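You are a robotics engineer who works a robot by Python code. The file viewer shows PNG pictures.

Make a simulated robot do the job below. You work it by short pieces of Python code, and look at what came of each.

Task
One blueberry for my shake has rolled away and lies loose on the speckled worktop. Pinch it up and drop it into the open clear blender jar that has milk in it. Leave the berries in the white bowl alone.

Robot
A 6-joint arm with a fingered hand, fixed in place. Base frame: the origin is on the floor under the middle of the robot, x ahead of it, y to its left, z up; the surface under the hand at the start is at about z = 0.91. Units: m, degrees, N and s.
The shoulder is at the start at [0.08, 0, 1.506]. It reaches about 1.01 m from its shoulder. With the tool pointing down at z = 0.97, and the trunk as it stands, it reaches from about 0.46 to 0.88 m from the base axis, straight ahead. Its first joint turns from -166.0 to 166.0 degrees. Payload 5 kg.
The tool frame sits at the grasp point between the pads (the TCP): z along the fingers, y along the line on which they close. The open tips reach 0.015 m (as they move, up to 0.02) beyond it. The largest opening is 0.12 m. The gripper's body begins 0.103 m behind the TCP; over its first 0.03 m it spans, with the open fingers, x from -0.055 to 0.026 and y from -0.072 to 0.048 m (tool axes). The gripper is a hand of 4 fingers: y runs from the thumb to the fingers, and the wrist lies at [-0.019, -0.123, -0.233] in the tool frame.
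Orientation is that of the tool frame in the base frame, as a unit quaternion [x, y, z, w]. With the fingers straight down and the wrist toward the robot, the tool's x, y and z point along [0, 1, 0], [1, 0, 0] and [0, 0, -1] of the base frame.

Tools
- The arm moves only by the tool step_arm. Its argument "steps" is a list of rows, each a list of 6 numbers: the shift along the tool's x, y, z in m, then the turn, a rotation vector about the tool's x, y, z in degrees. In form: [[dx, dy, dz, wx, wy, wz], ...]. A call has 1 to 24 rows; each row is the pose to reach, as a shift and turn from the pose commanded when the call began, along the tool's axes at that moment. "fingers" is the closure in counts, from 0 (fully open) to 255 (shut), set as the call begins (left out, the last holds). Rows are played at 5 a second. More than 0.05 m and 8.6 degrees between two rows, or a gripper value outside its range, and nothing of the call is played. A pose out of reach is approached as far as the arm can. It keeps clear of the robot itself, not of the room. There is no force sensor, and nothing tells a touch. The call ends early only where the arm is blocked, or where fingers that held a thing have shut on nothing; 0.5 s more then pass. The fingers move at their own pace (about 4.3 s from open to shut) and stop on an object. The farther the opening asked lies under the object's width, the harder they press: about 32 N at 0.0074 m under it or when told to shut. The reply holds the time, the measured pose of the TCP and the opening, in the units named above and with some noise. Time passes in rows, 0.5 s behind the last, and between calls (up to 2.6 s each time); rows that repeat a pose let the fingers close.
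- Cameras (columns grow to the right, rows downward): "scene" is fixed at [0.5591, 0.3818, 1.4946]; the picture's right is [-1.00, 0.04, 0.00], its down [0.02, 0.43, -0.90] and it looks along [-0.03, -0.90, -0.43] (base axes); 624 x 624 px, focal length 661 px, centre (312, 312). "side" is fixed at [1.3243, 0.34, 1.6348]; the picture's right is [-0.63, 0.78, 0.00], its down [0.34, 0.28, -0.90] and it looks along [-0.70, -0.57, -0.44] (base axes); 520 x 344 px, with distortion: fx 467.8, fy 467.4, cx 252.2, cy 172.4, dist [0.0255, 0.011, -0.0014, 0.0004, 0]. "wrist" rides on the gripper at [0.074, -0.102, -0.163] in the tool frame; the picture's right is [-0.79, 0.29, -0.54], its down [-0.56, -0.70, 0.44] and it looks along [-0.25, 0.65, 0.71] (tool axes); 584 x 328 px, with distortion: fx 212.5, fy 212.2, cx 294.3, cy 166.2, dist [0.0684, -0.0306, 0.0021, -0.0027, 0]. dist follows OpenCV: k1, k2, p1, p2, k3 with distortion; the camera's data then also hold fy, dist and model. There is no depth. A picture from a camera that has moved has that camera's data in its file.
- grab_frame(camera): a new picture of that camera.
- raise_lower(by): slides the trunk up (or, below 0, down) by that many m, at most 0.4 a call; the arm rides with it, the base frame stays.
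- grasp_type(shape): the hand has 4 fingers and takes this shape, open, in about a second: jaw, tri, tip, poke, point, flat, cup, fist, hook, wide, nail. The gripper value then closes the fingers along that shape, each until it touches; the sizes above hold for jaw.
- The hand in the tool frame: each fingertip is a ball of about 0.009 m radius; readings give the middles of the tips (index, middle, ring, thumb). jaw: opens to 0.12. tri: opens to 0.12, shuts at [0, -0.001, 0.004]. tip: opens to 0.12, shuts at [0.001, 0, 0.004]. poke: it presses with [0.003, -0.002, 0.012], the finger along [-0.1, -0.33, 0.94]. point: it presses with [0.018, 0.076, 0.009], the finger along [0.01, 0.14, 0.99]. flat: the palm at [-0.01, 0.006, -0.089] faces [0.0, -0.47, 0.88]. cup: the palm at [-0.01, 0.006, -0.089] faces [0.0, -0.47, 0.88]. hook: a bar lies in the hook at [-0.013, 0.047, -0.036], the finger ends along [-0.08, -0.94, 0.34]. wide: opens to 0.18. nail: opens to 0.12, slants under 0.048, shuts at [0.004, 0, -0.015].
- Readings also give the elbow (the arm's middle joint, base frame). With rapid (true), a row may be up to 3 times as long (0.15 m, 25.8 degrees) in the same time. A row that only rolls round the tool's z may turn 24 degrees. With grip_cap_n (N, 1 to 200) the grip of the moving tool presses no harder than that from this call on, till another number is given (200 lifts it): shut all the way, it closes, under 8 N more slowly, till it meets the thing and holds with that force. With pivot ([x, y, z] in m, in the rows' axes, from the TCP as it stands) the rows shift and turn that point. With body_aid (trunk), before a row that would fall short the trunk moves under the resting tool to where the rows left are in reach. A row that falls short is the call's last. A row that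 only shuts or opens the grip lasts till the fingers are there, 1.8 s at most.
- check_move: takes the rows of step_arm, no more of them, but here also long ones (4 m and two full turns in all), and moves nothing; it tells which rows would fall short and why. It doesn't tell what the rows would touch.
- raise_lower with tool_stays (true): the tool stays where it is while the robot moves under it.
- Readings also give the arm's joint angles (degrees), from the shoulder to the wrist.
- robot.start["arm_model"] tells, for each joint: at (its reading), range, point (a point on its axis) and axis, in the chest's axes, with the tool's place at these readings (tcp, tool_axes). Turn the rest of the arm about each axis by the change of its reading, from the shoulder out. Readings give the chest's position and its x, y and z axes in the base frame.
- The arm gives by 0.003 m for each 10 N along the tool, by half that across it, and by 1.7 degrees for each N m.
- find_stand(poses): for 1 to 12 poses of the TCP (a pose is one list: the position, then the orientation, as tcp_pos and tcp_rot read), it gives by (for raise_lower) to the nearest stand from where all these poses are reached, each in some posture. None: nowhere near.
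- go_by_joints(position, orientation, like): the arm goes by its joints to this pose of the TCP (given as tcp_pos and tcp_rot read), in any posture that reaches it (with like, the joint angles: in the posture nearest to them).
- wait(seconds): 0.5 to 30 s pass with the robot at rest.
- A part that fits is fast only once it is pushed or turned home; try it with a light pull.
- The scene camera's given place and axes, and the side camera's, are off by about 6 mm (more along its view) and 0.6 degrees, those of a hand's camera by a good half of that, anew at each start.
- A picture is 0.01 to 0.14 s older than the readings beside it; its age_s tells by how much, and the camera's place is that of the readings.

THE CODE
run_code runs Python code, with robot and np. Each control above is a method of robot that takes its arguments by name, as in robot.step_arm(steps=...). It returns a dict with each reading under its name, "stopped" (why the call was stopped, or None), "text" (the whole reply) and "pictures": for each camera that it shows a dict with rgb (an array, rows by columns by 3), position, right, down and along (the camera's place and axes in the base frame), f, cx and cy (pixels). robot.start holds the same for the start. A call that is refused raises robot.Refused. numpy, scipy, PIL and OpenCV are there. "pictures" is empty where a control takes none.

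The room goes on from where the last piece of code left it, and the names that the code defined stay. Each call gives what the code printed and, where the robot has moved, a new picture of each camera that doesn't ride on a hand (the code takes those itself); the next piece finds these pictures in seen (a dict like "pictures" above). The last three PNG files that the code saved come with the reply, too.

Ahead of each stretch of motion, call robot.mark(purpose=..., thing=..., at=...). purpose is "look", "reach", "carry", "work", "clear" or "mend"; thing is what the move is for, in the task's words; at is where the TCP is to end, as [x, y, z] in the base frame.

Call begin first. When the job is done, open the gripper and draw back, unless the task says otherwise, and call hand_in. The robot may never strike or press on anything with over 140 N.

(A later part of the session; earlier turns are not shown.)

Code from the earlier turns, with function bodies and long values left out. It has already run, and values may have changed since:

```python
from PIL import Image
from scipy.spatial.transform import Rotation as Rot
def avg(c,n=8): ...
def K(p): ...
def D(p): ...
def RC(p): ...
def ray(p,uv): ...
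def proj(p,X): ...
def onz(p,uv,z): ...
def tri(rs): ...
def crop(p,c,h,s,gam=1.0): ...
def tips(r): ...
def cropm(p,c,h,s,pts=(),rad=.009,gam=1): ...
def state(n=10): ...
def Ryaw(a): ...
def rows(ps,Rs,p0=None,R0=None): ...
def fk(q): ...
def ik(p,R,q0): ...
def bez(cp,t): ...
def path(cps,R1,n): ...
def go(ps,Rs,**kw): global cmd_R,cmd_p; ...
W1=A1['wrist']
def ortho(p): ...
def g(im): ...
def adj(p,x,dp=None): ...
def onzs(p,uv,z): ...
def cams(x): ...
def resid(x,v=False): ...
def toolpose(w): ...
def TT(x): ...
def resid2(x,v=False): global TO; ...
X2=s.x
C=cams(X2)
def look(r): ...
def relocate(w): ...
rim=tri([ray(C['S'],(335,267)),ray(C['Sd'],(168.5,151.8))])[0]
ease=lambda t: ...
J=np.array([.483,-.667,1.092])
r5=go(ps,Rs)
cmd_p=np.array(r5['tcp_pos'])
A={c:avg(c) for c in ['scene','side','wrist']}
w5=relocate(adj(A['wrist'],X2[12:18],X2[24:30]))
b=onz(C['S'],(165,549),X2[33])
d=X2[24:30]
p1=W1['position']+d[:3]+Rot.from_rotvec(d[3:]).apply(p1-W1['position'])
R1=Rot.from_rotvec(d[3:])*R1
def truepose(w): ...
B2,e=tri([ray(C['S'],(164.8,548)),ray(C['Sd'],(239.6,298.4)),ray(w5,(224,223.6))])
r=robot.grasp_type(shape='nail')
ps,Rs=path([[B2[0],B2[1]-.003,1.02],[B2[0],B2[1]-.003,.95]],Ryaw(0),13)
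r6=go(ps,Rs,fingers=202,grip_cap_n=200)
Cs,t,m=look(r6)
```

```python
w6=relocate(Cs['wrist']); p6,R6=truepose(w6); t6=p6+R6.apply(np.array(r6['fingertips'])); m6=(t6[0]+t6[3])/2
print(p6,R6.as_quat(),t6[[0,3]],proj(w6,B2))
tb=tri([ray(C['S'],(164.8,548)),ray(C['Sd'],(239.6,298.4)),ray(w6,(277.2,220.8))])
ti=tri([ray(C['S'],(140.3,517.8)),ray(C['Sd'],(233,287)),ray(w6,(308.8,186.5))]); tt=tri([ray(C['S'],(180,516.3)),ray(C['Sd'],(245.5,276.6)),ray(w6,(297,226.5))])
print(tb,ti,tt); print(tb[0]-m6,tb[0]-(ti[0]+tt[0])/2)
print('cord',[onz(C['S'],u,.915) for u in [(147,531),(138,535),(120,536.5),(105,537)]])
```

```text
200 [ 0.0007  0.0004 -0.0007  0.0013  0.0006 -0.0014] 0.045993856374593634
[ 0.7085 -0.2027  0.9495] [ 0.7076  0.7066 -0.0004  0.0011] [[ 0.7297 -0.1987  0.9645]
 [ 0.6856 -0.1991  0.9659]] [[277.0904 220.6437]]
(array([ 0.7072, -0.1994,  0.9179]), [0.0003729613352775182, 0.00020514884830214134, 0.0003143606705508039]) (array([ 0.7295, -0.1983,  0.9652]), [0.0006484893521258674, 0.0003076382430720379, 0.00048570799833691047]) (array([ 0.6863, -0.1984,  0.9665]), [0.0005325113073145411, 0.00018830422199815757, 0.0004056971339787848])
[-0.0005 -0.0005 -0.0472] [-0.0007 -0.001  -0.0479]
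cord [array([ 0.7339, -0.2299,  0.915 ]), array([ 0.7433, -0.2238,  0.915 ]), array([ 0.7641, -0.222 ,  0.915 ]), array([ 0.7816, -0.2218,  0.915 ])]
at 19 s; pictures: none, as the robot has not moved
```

```python
tgt=cmd_p+np.array([-.0003,-.0008,-.046])
robot.mark(purpose='mend',thing='loose blueberry',at=tgt.tolist())
ps,Rs=path([tgt+[0,0,.014],tgt],Ryaw(0),7)
r7=go(ps,Rs)
Cs,t,m=look(r7)
def loc(r):
    w=relocate(Cs['wrist']); p,R=truepose(w); t=p+R.apply(np.array(r['fingertips'])); m=(t[0]+t[3])/2
    print('tcp',p,R.as_quat(),'tips',t[0],t[3],'berry-mid',B2-m); return w
w7=loc(r7)
Image.fromarray(np.hstack([crop(Cs['scene'],(160,535),60,8,.8),crop(Cs['wrist'],(305,200),40,12,.8)])).save('b.png')
```

```text
None
clock: 20.6
tcp_pos: [0.7063, -0.2039, 0.9035]
tcp_rot: [0.708, 0.706, -0.002, 0.002]
finger_gap: 0.026
shape: nail
fingertips: [[0.004, 0.0212, -0.015], [-0.012, -0.0043, -0.0564], [-0.0328, -0.0082, -0.0659], [0.0036, -0.0229, -0.0164]]
joint angles: [23.9, 24.2, 0.0, 70.5, 16.1, -60.6, -27.5]
elbow: [0.2629, -0.0823, 1.1505]
joints allow a turn about the tool's z of: [100.0, -50.0]
trunk travel left (down, up): [-0.785, 0.055]
chest position: [0.0094, -0.0017, 1.5067]
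chest axes: [[1.0, 0.0, -0.0066], [0.0, 1.0, 0.0005], [0.0066, -0.0005, 1.0]]
tcp [ 0.7097 -0.2037  0.9046] tips [ 0.7309 -0.1991  0.9198] [ 0.6868 -0.1994  0.9211] mid [ 0.7088 -0.1993  0.9204]
154 [ 0.0011  0.001  -0.0009  0.     -0.0027  0.0002] 0.04582528295587451
tcp [ 0.7086 -0.2039  0.9053] [ 0.7077  0.7066 -0.0003  0.0017] tips [ 0.7298 -0.1999  0.9203] [ 0.6857 -0.2002  0.9216] berry-mid [-0.0007  0.0006 -0.0031]
at 21 s; pictures: scene, side, a.png, b.png
```

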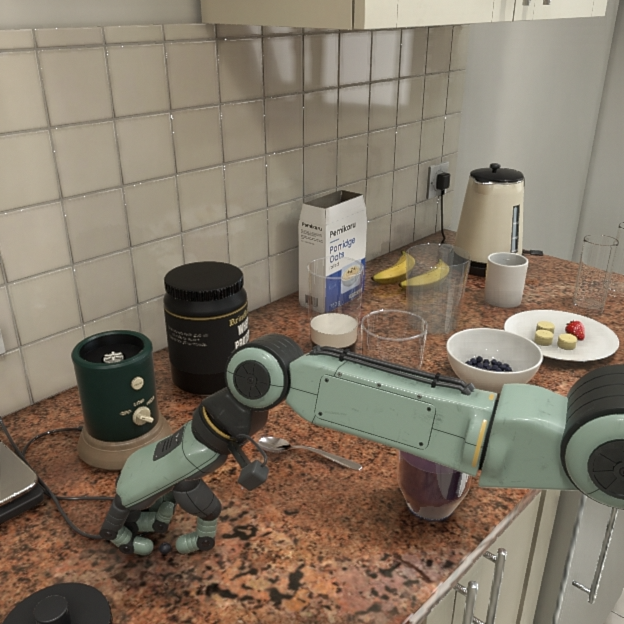

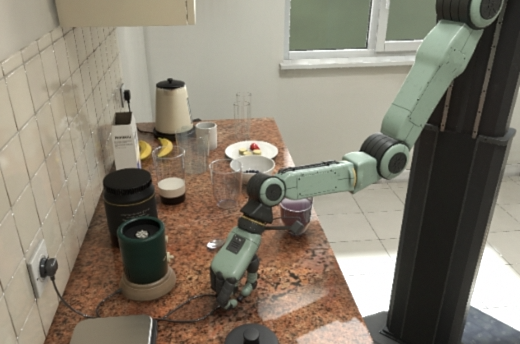

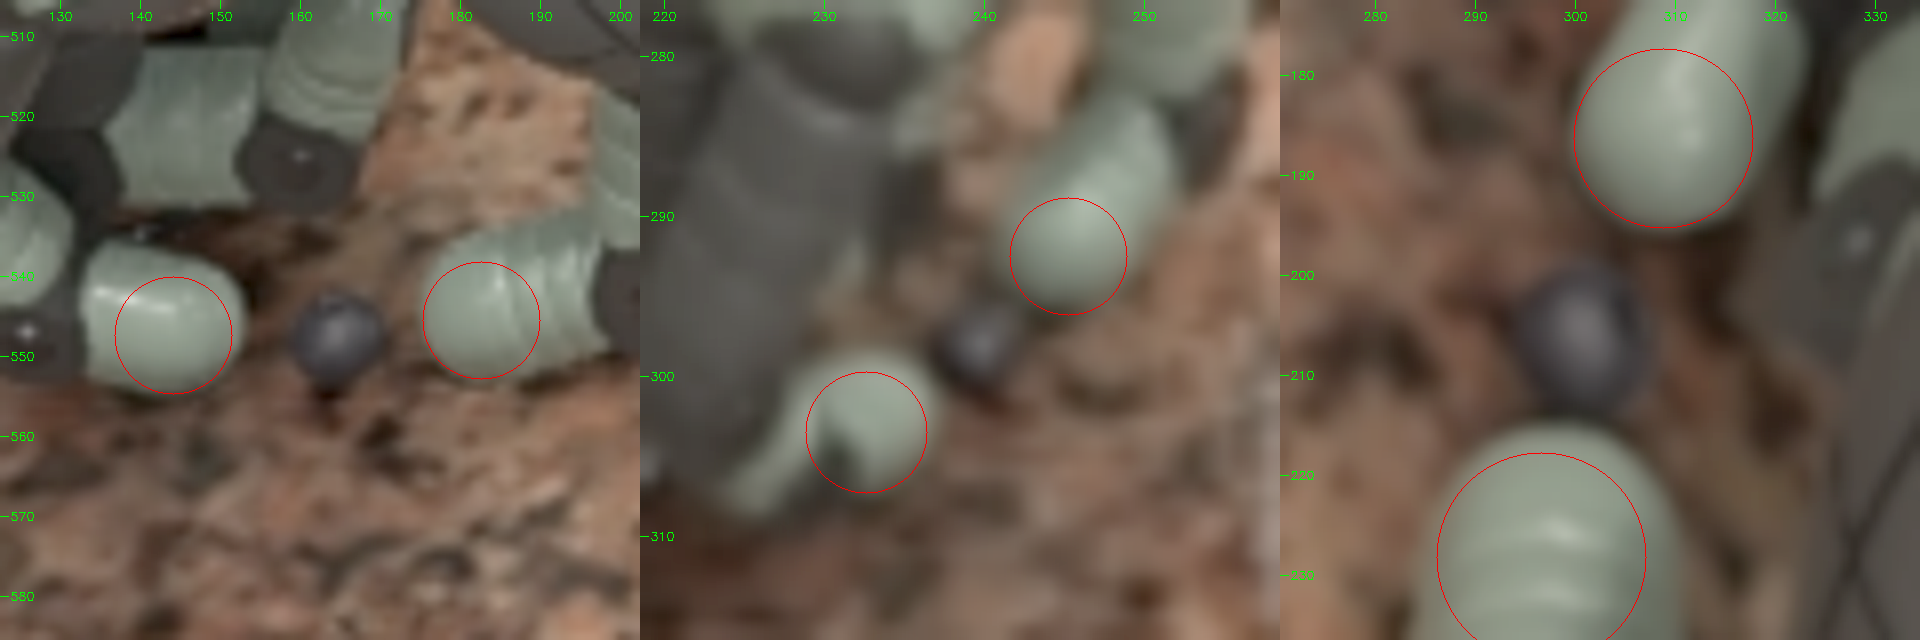

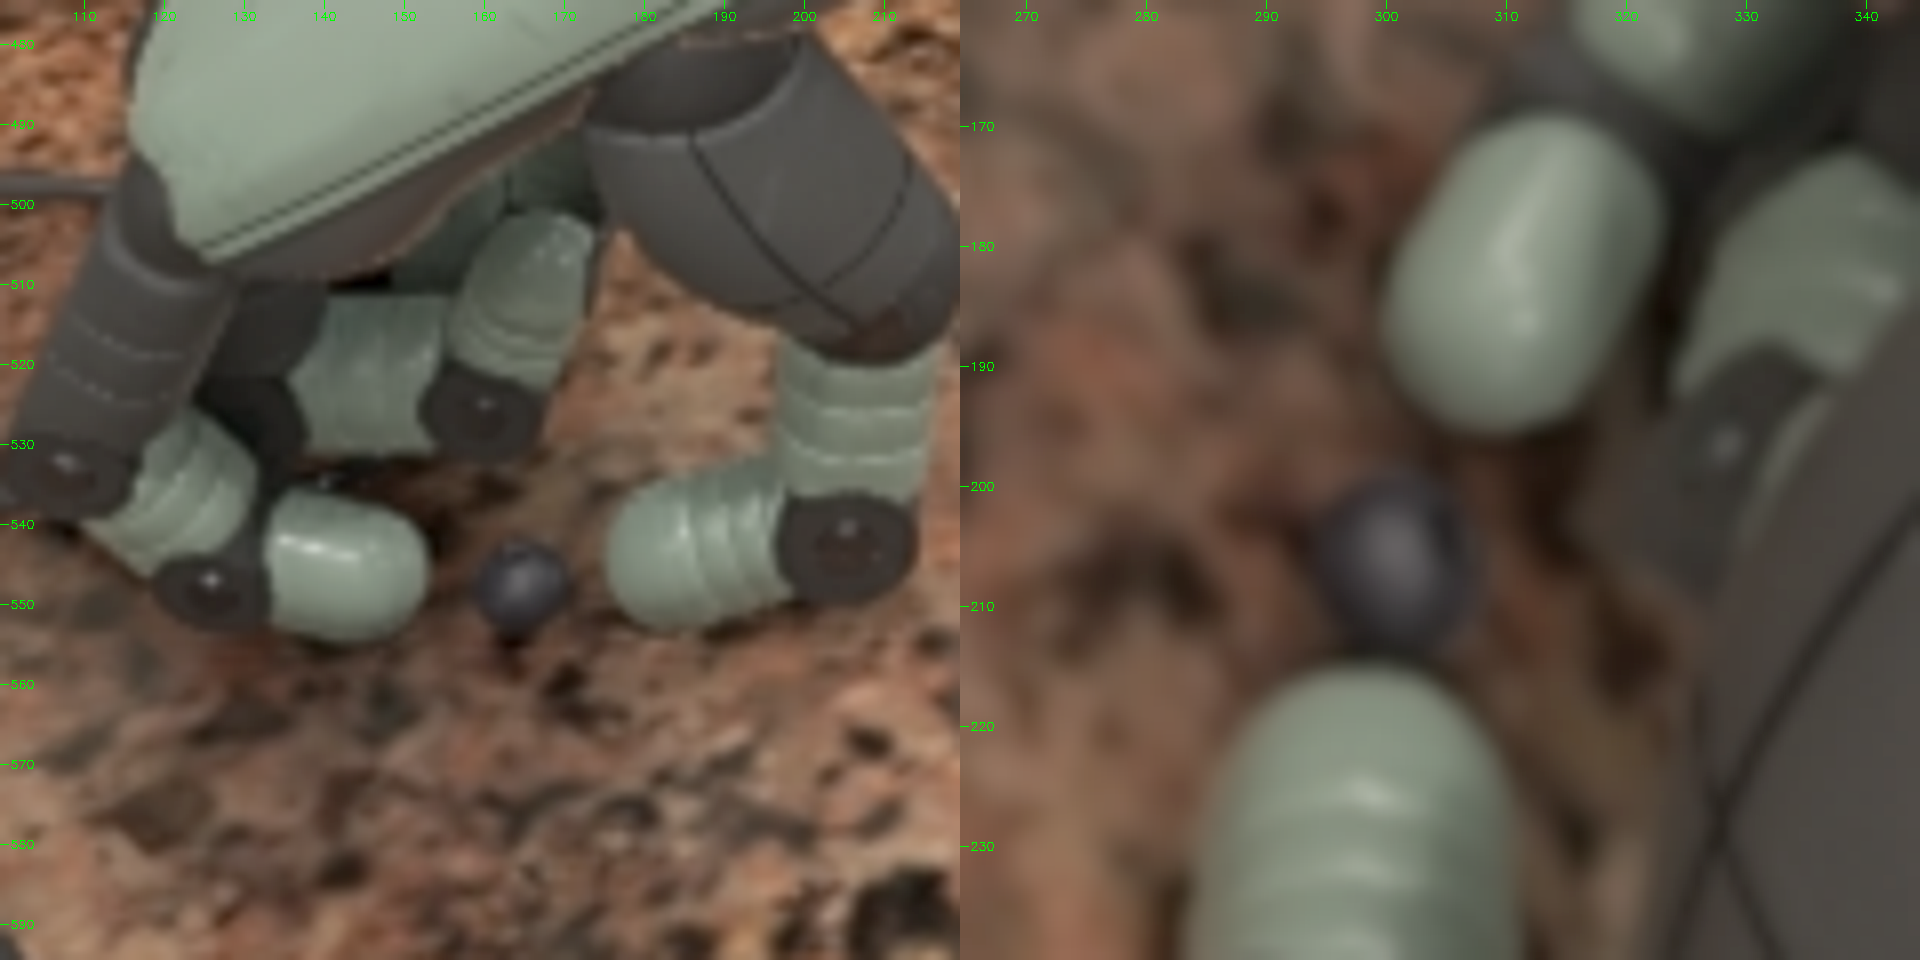

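```python
tgt=cmd_p+np.array([0,0,-.0015])
robot.mark(purpose='mend',thing='loose blueberry',at=tgt.tolist())
r8=go([tgt]*4,[Ryaw(0)]*4,fingers=255,grip_cap_n=4)
Cs,t,m=look(r8); w8=loc(r8)
Image.fromarray(np.hstack([crop(Cs['scene'],(163,545),30,16,.7),crop(Cs['wrist'],(302,205),30,16,.7)])).save('b.png')
```

```text
None
clock: 21.9
tcp_pos: [0.7085, -0.2025, 0.9042]
tcp_rot: [0.708, 0.706, -0.001, 0.002]
finger_gap: 0.0079
shape: nail
fingertips: [[0.0046, 0.0111, -0.0146], [-0.0119, -0.0044, -0.057], [-0.0328, -0.0082, -0.0659], [0.0016, -0.016, -0.0149]]
joint angles: [23.9, 24.3, 0.0, 70.3, 16.2, -60.4, -27.5]
elbow: [0.2686, -0.0861, 1.1492]
joints allow a turn about the tool's z of: [100.0, -50.0]
trunk travel left (down, up): [-0.785, 0.055]
chest position: [0.0089, -0.002, 1.507]
chest axes: [[1.0, 0.0, -0.0062], [0.0, 1.0, 0.0004], [0.0062, -0.0004, 1.0]]
tcp [ 0.71   -0.2031  0.9034] tips [ 0.721  -0.198   0.9182] [ 0.6939 -0.2009  0.9184] mid [ 0.7075 -0.1995  0.9183]
158 [ 0.0014  0.0003 -0.0013  0.0015  0.0014  0.    ] 0.06822462256290862
tcp [ 0.7097 -0.2036  0.9055] [0.7081 0.7061 0.0017 0.0033] tips [ 0.7207 -0.199   0.9201] [ 0.6936 -0.2019  0.9203] berry-mid [-0.0001  0.001  -0.0024]
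at 22 s; pictures: scene, side, a.png, b.png
```

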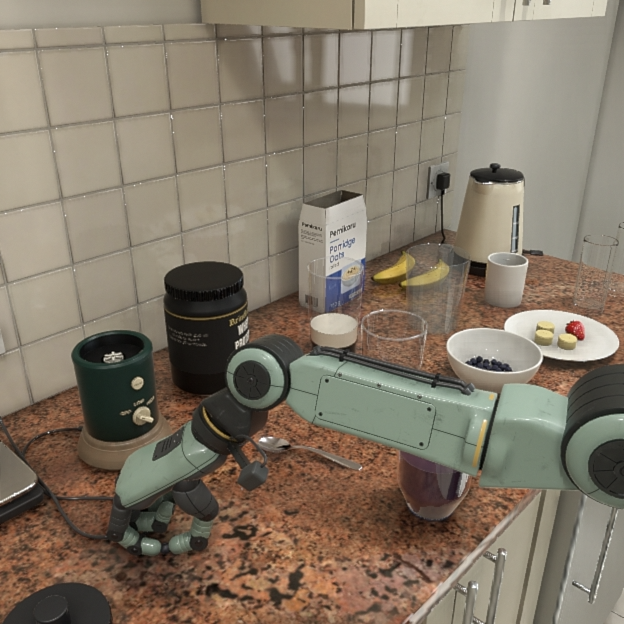

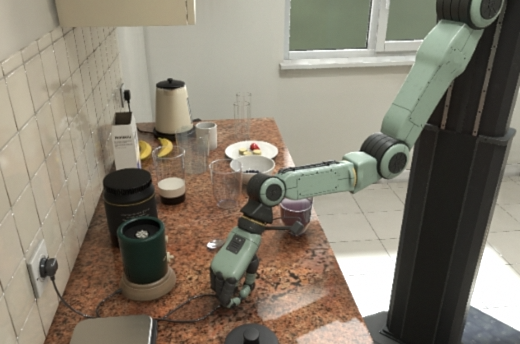

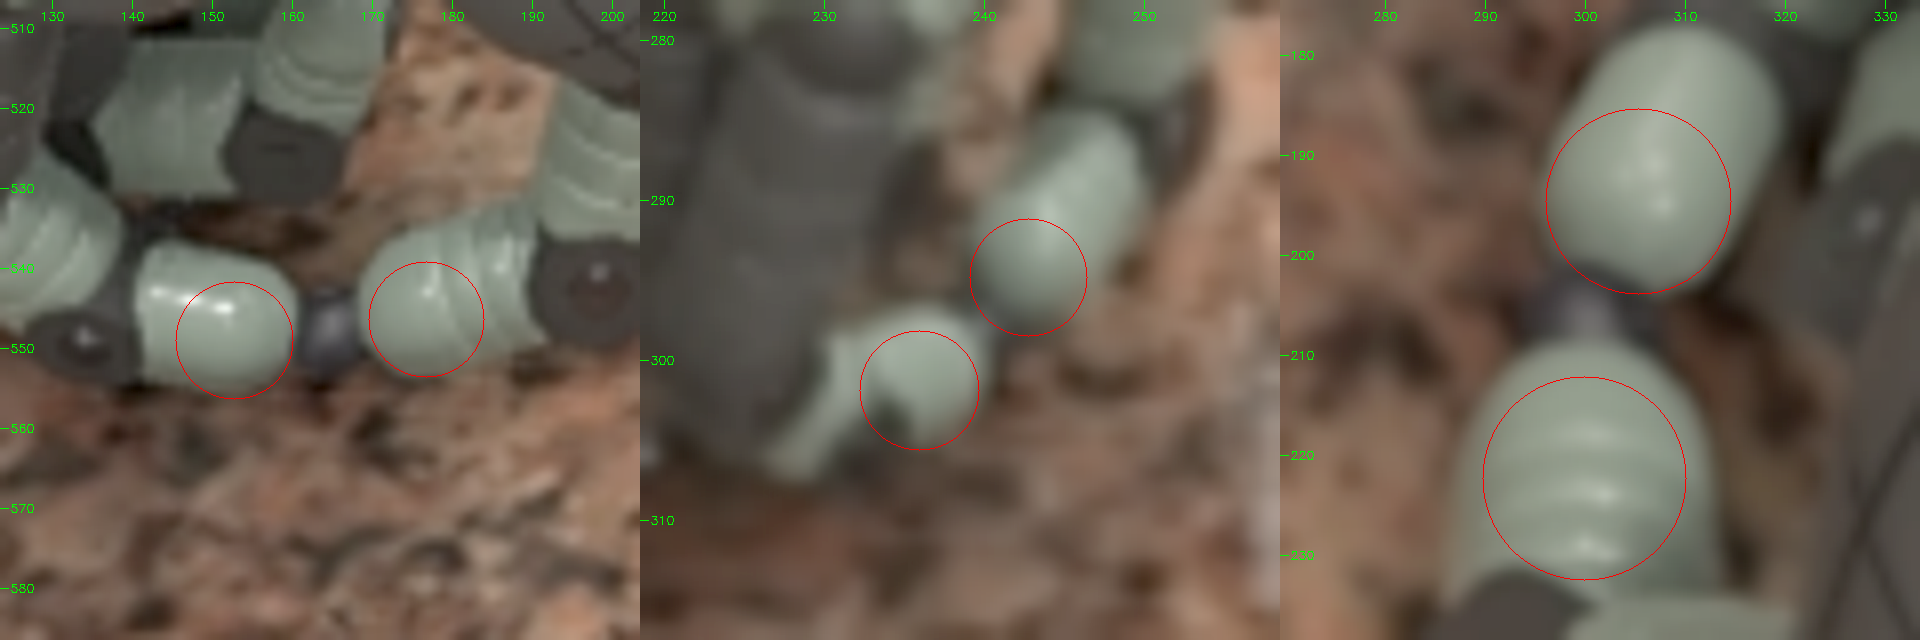

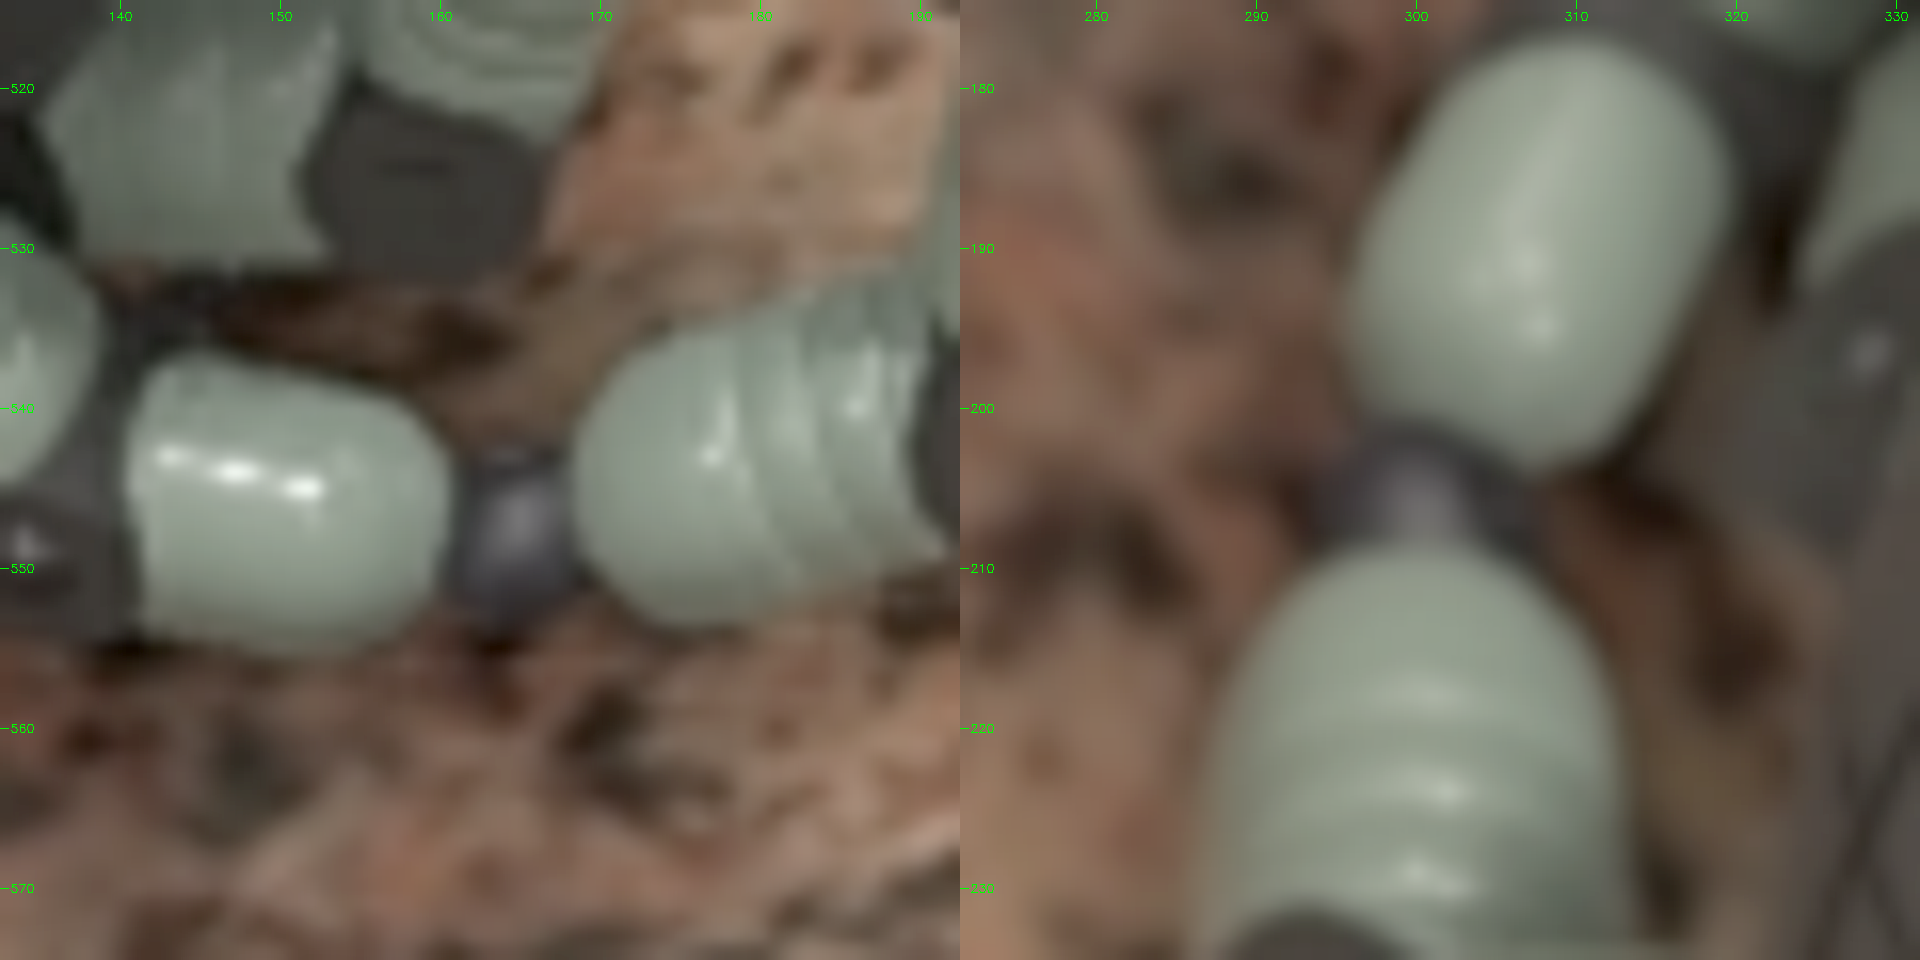

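```python
Cs8=Cs
robot.mark(purpose='carry',thing='loose blueberry',at=[.481,-.669,1.078])
ps=[cmd_p+[0,0,z] for z in [.004,.011,.019,.027,.035,.043]]
r9=go(ps,[Ryaw(0)]*len(ps))
Cs,t,m=look(r9); Cs9=Cs
Image.fromarray(np.hstack([crop(Cs8['wrist'],(302,205),20,16,.7),crop(Cs['wrist'],(302,205),20,16,.7),crop(Cs['scene'],proj(Cs['scene'],m)[0],20,16,.7)])).save('b.png')
```

```text
None
clock: 23.5
tcp_pos: [0.7077, -0.2028, 0.9442]
tcp_rot: [0.708, 0.706, -0.003, 0.001]
finger_gap: 0.0072
shape: nail
fingertips: [[0.0052, 0.0119, -0.0149], [-0.011, -0.0039, -0.0647], [-0.0333, -0.0074, -0.0744], [0.0035, -0.0148, -0.0158]]
joint angles: [24.0, 24.3, 0.0, 77.2, 15.2, -67.1, -25.5]
elbow: [0.2627, -0.0816, 1.1487]
joints allow a turn about the tool's z of: [110.0, -60.0]
trunk travel left (down, up): [-0.785, 0.055]
chest position: [0.0094, -0.0021, 1.507]
chest axes: [[1.0, 0.0, -0.0065], [0.0, 1.0, 0.0005], [0.0065, -0.0005, 1.0]]
tcp [ 0.7078 -0.2039  0.9447] tips [ 0.7197 -0.1981  0.9598] [ 0.693  -0.1998  0.9607] mid [ 0.7064 -0.199   0.9602]
at 24 s; pictures: scene, side, a.png, b.png
```

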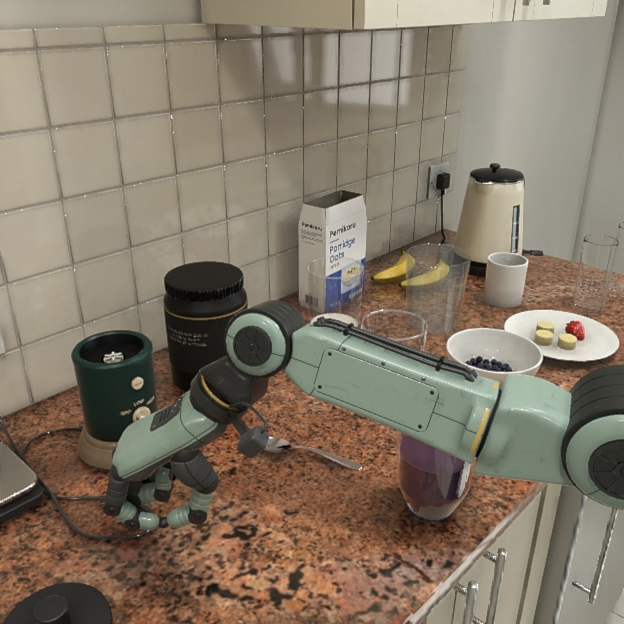

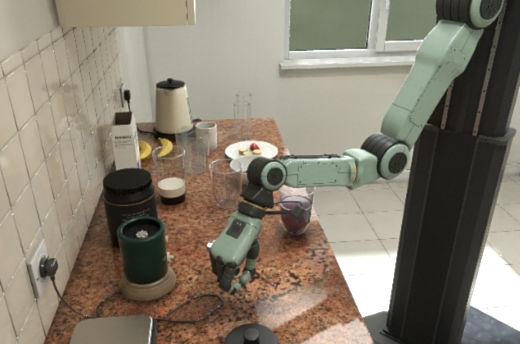

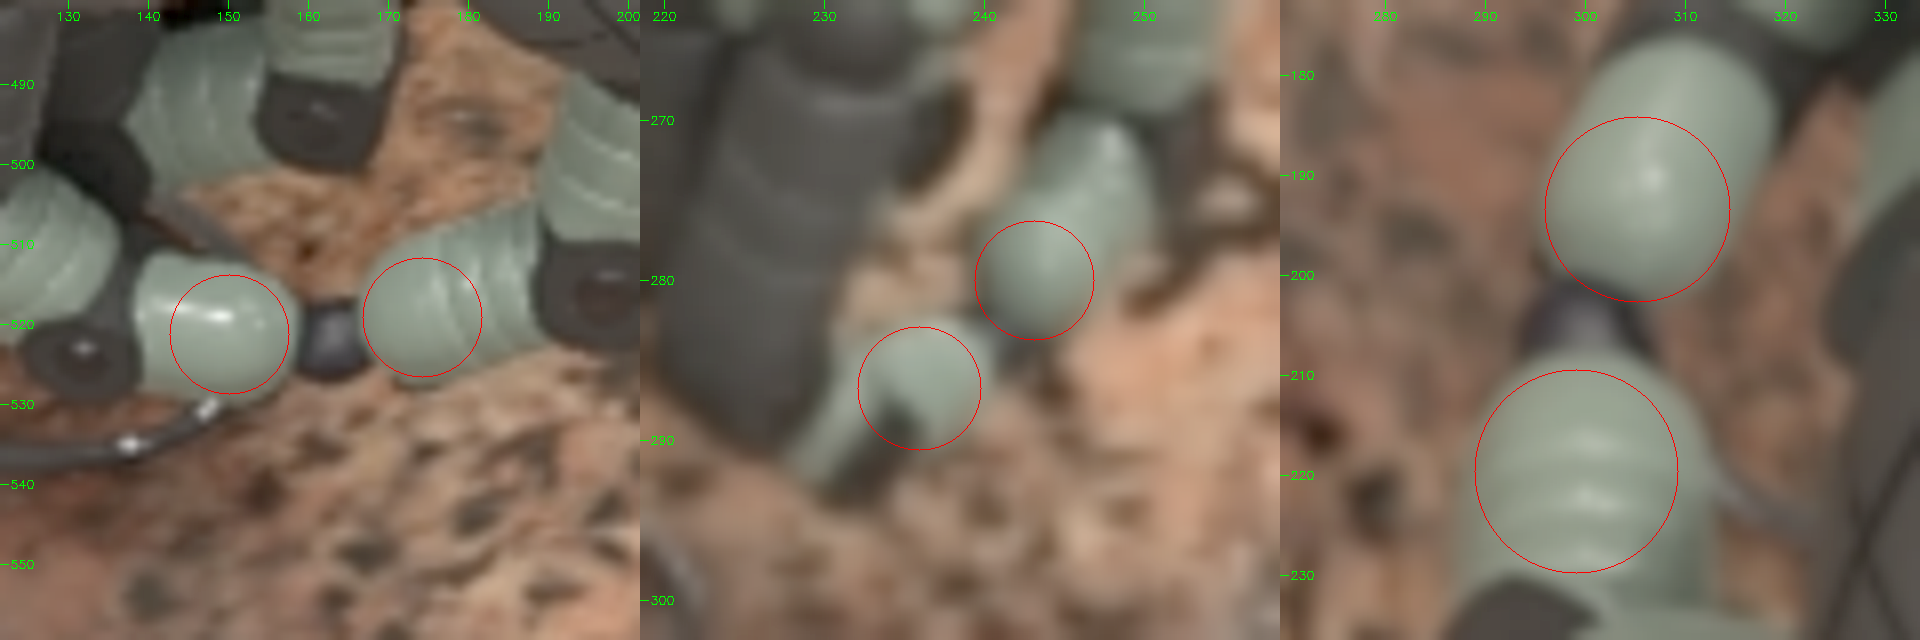

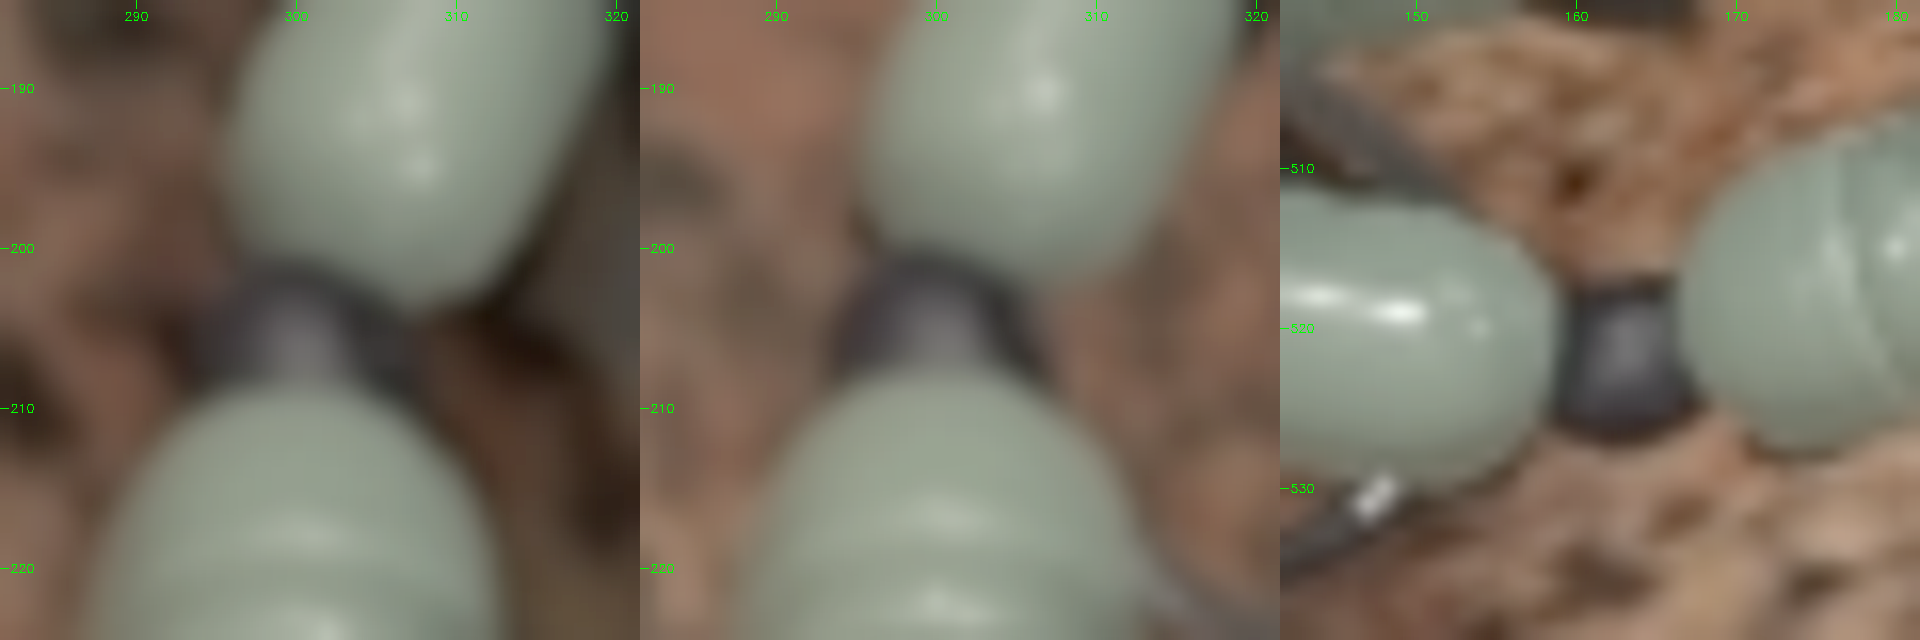

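```python
Cs,t,m=look(r9)
w9=loc(r9)
tb=tri([ray(C['S'],(162.5,522)),ray(w9,(300,207))]); print(tb)
ti=tri([ray(C['S'],(150.5,521.3)),ray(C['Sd'],(236.3,286.3)),ray(w9,(305,193.5))]); tt=tri([ray(C['S'],(174.7,519.3)),ray(C['Sd'],(243,280)),ray(w9,(299.3,218.5))]); print(ti,tt,tb[0]-(ti[0]+tt[0])/2)
Image.fromarray(np.hstack([crop(Cs9['wrist'],(302,205),15,16,.6),crop(Cs['wrist'],(302,205),15,16,.6),crop(Cs9['scene'],(162,521),15,16,.6),crop(Cs['scene'],(162,521),15,16,.6)])).save('b.png')
off=Ryaw(-45).apply([.0043,-.0014,-.0153])
J=np.array([rim[0],rim[1],rim[2]+.021])-off; print('J',J)
ease=lambda t:.93*t*t*(3-2*t)+.07*t
ps,Rs=path([[cmd_p[0],cmd_p[1],1.11],[.60,-.40,1.12],[J[0],J[1],1.14],J],Ryaw(-45),24)
q=np.array(r9['joint angles']); prev=cmd_p
for p,R in zip(ps,Rs):
    q,c=ik(p,R,q); f=fk(q)[2]
    print(p,round(np.linalg.norm(p-prev),3),'jar',round(np.linalg.norm((p-J)[:2]),3),'whey',round(np.hypot(p[0]-.694,p[1]+.58),3),'base',round(np.hypot(p[0]-.798,p[1]+.404),3),'elbow',f[3],'wrist z',f[5][2].round(3)); prev=p
```

```text
tcp [ 0.7078 -0.2039  0.9447] tips [ 0.7197 -0.1981  0.9598] [ 0.693  -0.1998  0.9607] mid [ 0.7064 -0.199   0.9602]
195 [-0.0003  0.0006  0.     -0.0001  0.0013 -0.0002] 0.04874583245414499
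tcp [ 0.7074 -0.2037  0.9446] [ 0.7079  0.7063 -0.0004  0.002 ] tips [ 0.7192 -0.1985  0.9595] [ 0.6925 -0.2001  0.9603] berry-mid [ 0.0012 -0.0001 -0.0421]
(array([ 0.7062, -0.1994,  0.9568]), [0.00044601920742075947, 0.00044601920742074803])
(array([ 0.7188, -0.1979,  0.9603]), [0.0004603564786997765, 0.00030760739338109565, 0.0003090014117652989]) (array([ 0.6931, -0.2   ,  0.9605]), [0.00047705650146018556, 0.0002628679867375447, 0.00036706104044912063]) [ 0.0003 -0.0005 -0.0037]
J [ 0.4809 -0.6698  1.0806]
[ 0.7067 -0.2033  0.9505] 0.005 jar 0.518 whey 0.377 base 0.22 elbow [ 0.2721 -0.0842  1.1541] wrist z 1.183
[ 0.7064 -0.2039  0.9608] 0.01 jar 0.518 whey 0.376 base 0.22 elbow [ 0.2723 -0.084   1.1542] wrist z 1.194
[ 0.7053 -0.206   0.9754] 0.015 jar 0.515 whey 0.374 base 0.219 elbow [ 0.2727 -0.0843  1.1545] wrist z 1.208
[ 0.7028 -0.2106  0.9928] 0.018 jar 0.51 whey 0.369 base 0.216 elbow [ 0.2734 -0.0857  1.1552] wrist z 1.226
[ 0.6984 -0.2191  1.0117] 0.021 jar 0.5 whey 0.361 base 0.21 elbow [ 0.2741 -0.0886  1.1563] wrist z 1.245
[ 0.6914 -0.2323  1.0307] 0.024 jar 0.486 whey 0.348 base 0.202 elbow [ 0.2745 -0.0937  1.1579] wrist z 1.264
[ 0.6817 -0.251   1.049 ] 0.028 jar 0.464 whey 0.329 base 0.192 elbow [ 0.2744 -0.1012  1.16  ] wrist z 1.282
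[ 0.6691 -0.2756  1.0656] 0.032 jar 0.437 whey 0.305 base 0.182 elbow [ 0.2735 -0.1116  1.1627] wrist z 1.299
[ 0.6538 -0.3059  1.0802] 0.037 jar 0.403 whey 0.277 base 0.174 elbow [ 0.2716 -0.1248  1.1662] wrist z 1.313
[ 0.6361 -0.3414  1.0923] 0.041 jar 0.363 whey 0.246 base 0.174 elbow [ 0.2687 -0.1407  1.1709] wrist z 1.325
[ 0.6166 -0.3808  1.102 ] 0.045 jar 0.319 whey 0.214 base 0.183 elbow [ 0.2649 -0.159   1.1771] wrist z 1.335
[ 0.5961 -0.4228  1.1091] 0.047 jar 0.273 whey 0.185 base 0.203 elbow [ 0.2602 -0.1791  1.185 ] wrist z 1.342
[ 0.5755 -0.4656  1.1139] 0.048 jar 0.225 whey 0.165 base 0.231 elbow [ 0.2549 -0.1999  1.1946] wrist z 1.347
[ 0.5557 -0.5074  1.1164] 0.046 jar 0.179 whey 0.156 base 0.263 elbow [ 0.2494 -0.2205  1.2057] wrist z 1.349
[ 0.5374 -0.5464  1.1169] 0.043 jar 0.136 whey 0.16 base 0.297 elbow [ 0.244  -0.2398  1.2179] wrist z 1.35
[ 0.5213 -0.5809  1.1155] 0.038 jar 0.098 whey 0.173 base 0.328 elbow [ 0.2392 -0.2569  1.2303] wrist z 1.348
[ 0.508  -0.6099  1.1124] 0.032 jar 0.066 whey 0.188 base 0.356 elbow [ 0.2352 -0.2711  1.2419] wrist z 1.345
[ 0.4976 -0.6327  1.108 ] 0.025 jar 0.041 whey 0.203 base 0.378 elbow [ 0.2322 -0.282   1.2519] wrist z 1.341
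[ 0.4901 -0.6492  1.1026] 0.019 jar 0.023 whey 0.215 base 0.394 elbow [ 0.2301 -0.2895  1.2592] wrist z 1.336
[ 0.4853 -0.66    1.0968] 0.013 jar 0.011 whey 0.224 base 0.404 elbow [ 0.2289 -0.2938  1.2636] wrist z 1.33
[ 0.4826 -0.6661  1.0911] 0.009 jar 0.004 whey 0.228 base 0.41 elbow [ 0.2284 -0.2955  1.2654] wrist z 1.324
[ 0.4813 -0.6689  1.086 ] 0.006 jar 0.001 whey 0.23 base 0.413 elbow [ 0.2283 -0.2955  1.2653] wrist z 1.319
[ 0.481  -0.6697  1.0824] 0.004 jar 0.0 whey 0.231 base 0.414 elbow [ 0.2283 -0.2948  1.2645] wrist z 1.315
[ 0.4809 -0.6698  1.0806] 0.002 jar 0.0 whey 0.231 base 0.414 elbow [ 0.2284 -0.2943  1.2638] wrist z 1.313
at 24 s; pictures: a.png, b.png
```

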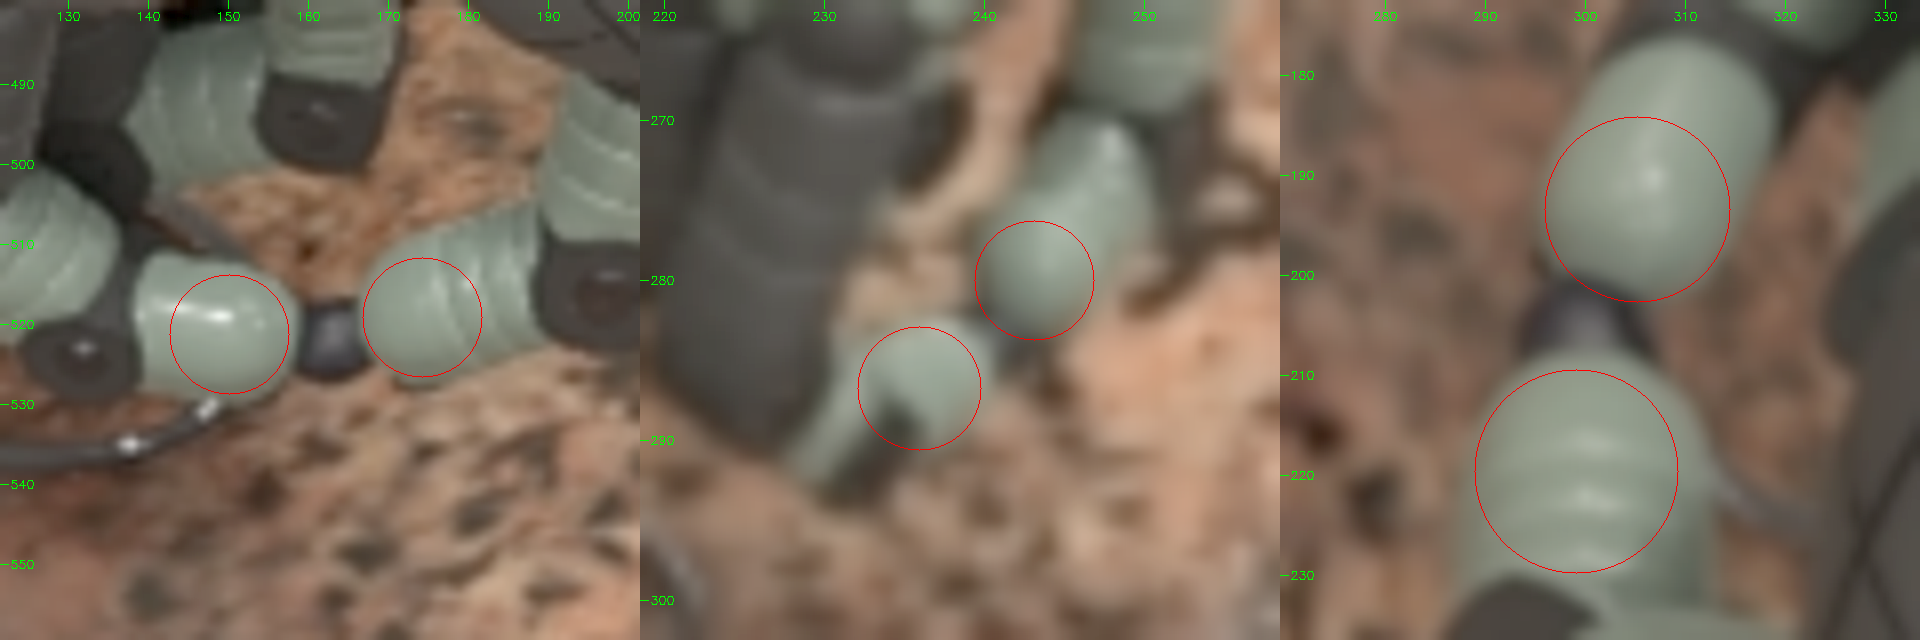

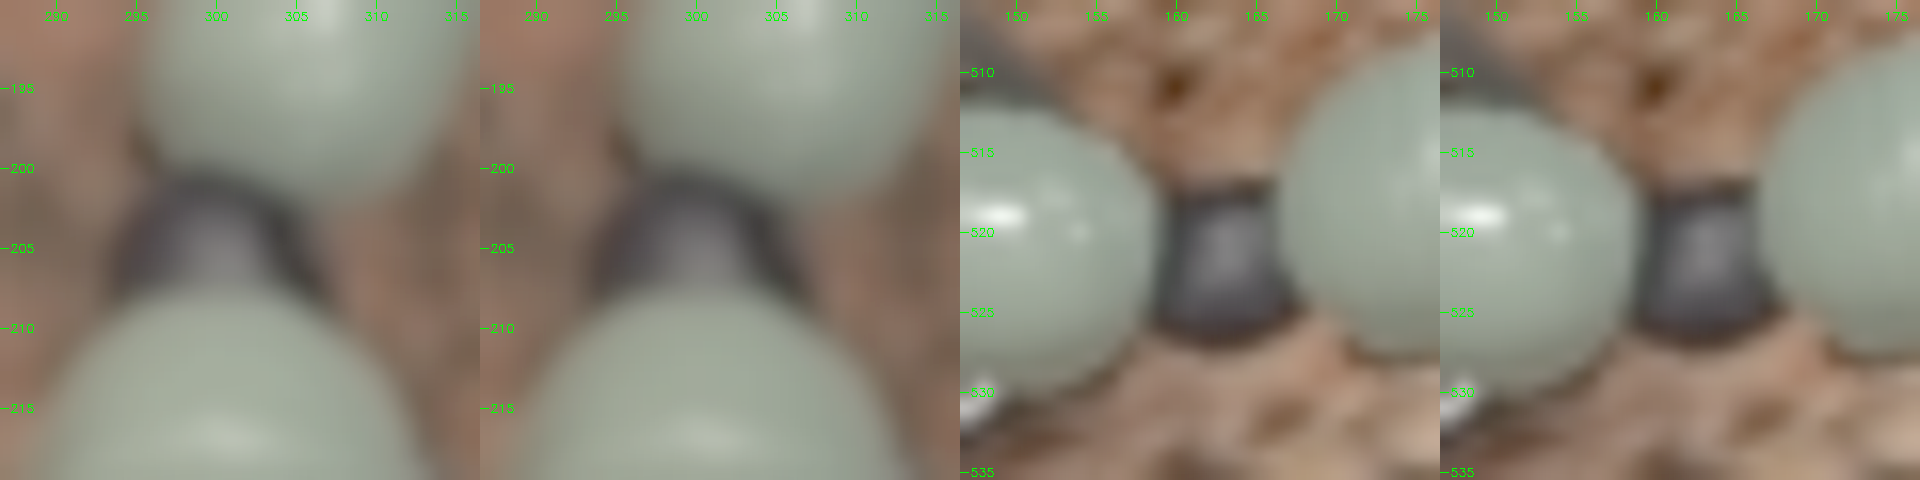

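```python
robot.mark(purpose='mend',thing='loose blueberry',at=cmd_p.tolist())
r10=robot.wait(seconds=1.5); print(r10['text'])
Cs,t,m=look(r10)
Image.fromarray(np.hstack([crop(Cs9['wrist'],(302,205),15,16,.6),crop(Cs['wrist'],(302,205),15,16,.6),crop(Cs9['scene'],(162,521),15,16,.6),crop(Cs['scene'],(162,521),15,16,.6)])).save('b.png')
for c in (Cs9,Cs): print(c['scene']['rgb'][514:531,162:164,0].mean(1).round(), c['scene']['rgb'][520,156:170,1], c['wrist']['rgb'][205,290:310,0])
```

```text
clock: 25.0
tcp_pos: [0.708, -0.2025, 0.9441]
tcp_rot: [0.708, 0.706, -0.002, 0.0]
finger_gap: 0.0072
shape: nail
fingertips: [[0.0052, 0.0119, -0.0149], [-0.011, -0.0039, -0.0647], [-0.0333, -0.0074, -0.0744], [0.0035, -0.0148, -0.0158]]
joint angles: [23.9, 24.3, 0.0, 77.1, 15.2, -67.2, -25.5]
elbow: [0.2627, -0.0816, 1.1487]
trunk travel left (down, up): [-0.785, 0.055]
chest position: [0.01, -0.0008, 1.5075]
chest axes: [[1.0, 0.0, -0.0066], [0.0, 1.0, 0.0006], [0.0066, -0.0006, 1.0]]
tcp [ 0.7081 -0.2036  0.9446] tips [ 0.72   -0.1979  0.9597] [ 0.6933 -0.1995  0.9606] mid [ 0.7067 -0.1987  0.9601]
[118. 115. 105.  65.  36.  48.  70.  72.  72.  64.  47.  38.  32.  41.  92. 125. 122.] [125 124 112  63  32  39  60  78  73  68  66 100 110 116] [74 73 72 61 46 39 40 46 58 70 77 77 67 46 32 35 51 68 83 90]
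[116. 112.  88.  52.  38.  59.  76.  76.  75.  61.  42.  34.  28.  52. 112. 126. 122.] [123 117 106  49  30  46  70  79  72  67  78 103 112 119] [70 72 71 60 44 37 39 46 57 67 74 74 65 45 30 34 49 67 80 87]
at 25 s; pictures: scene, side, a.png, b.png
```

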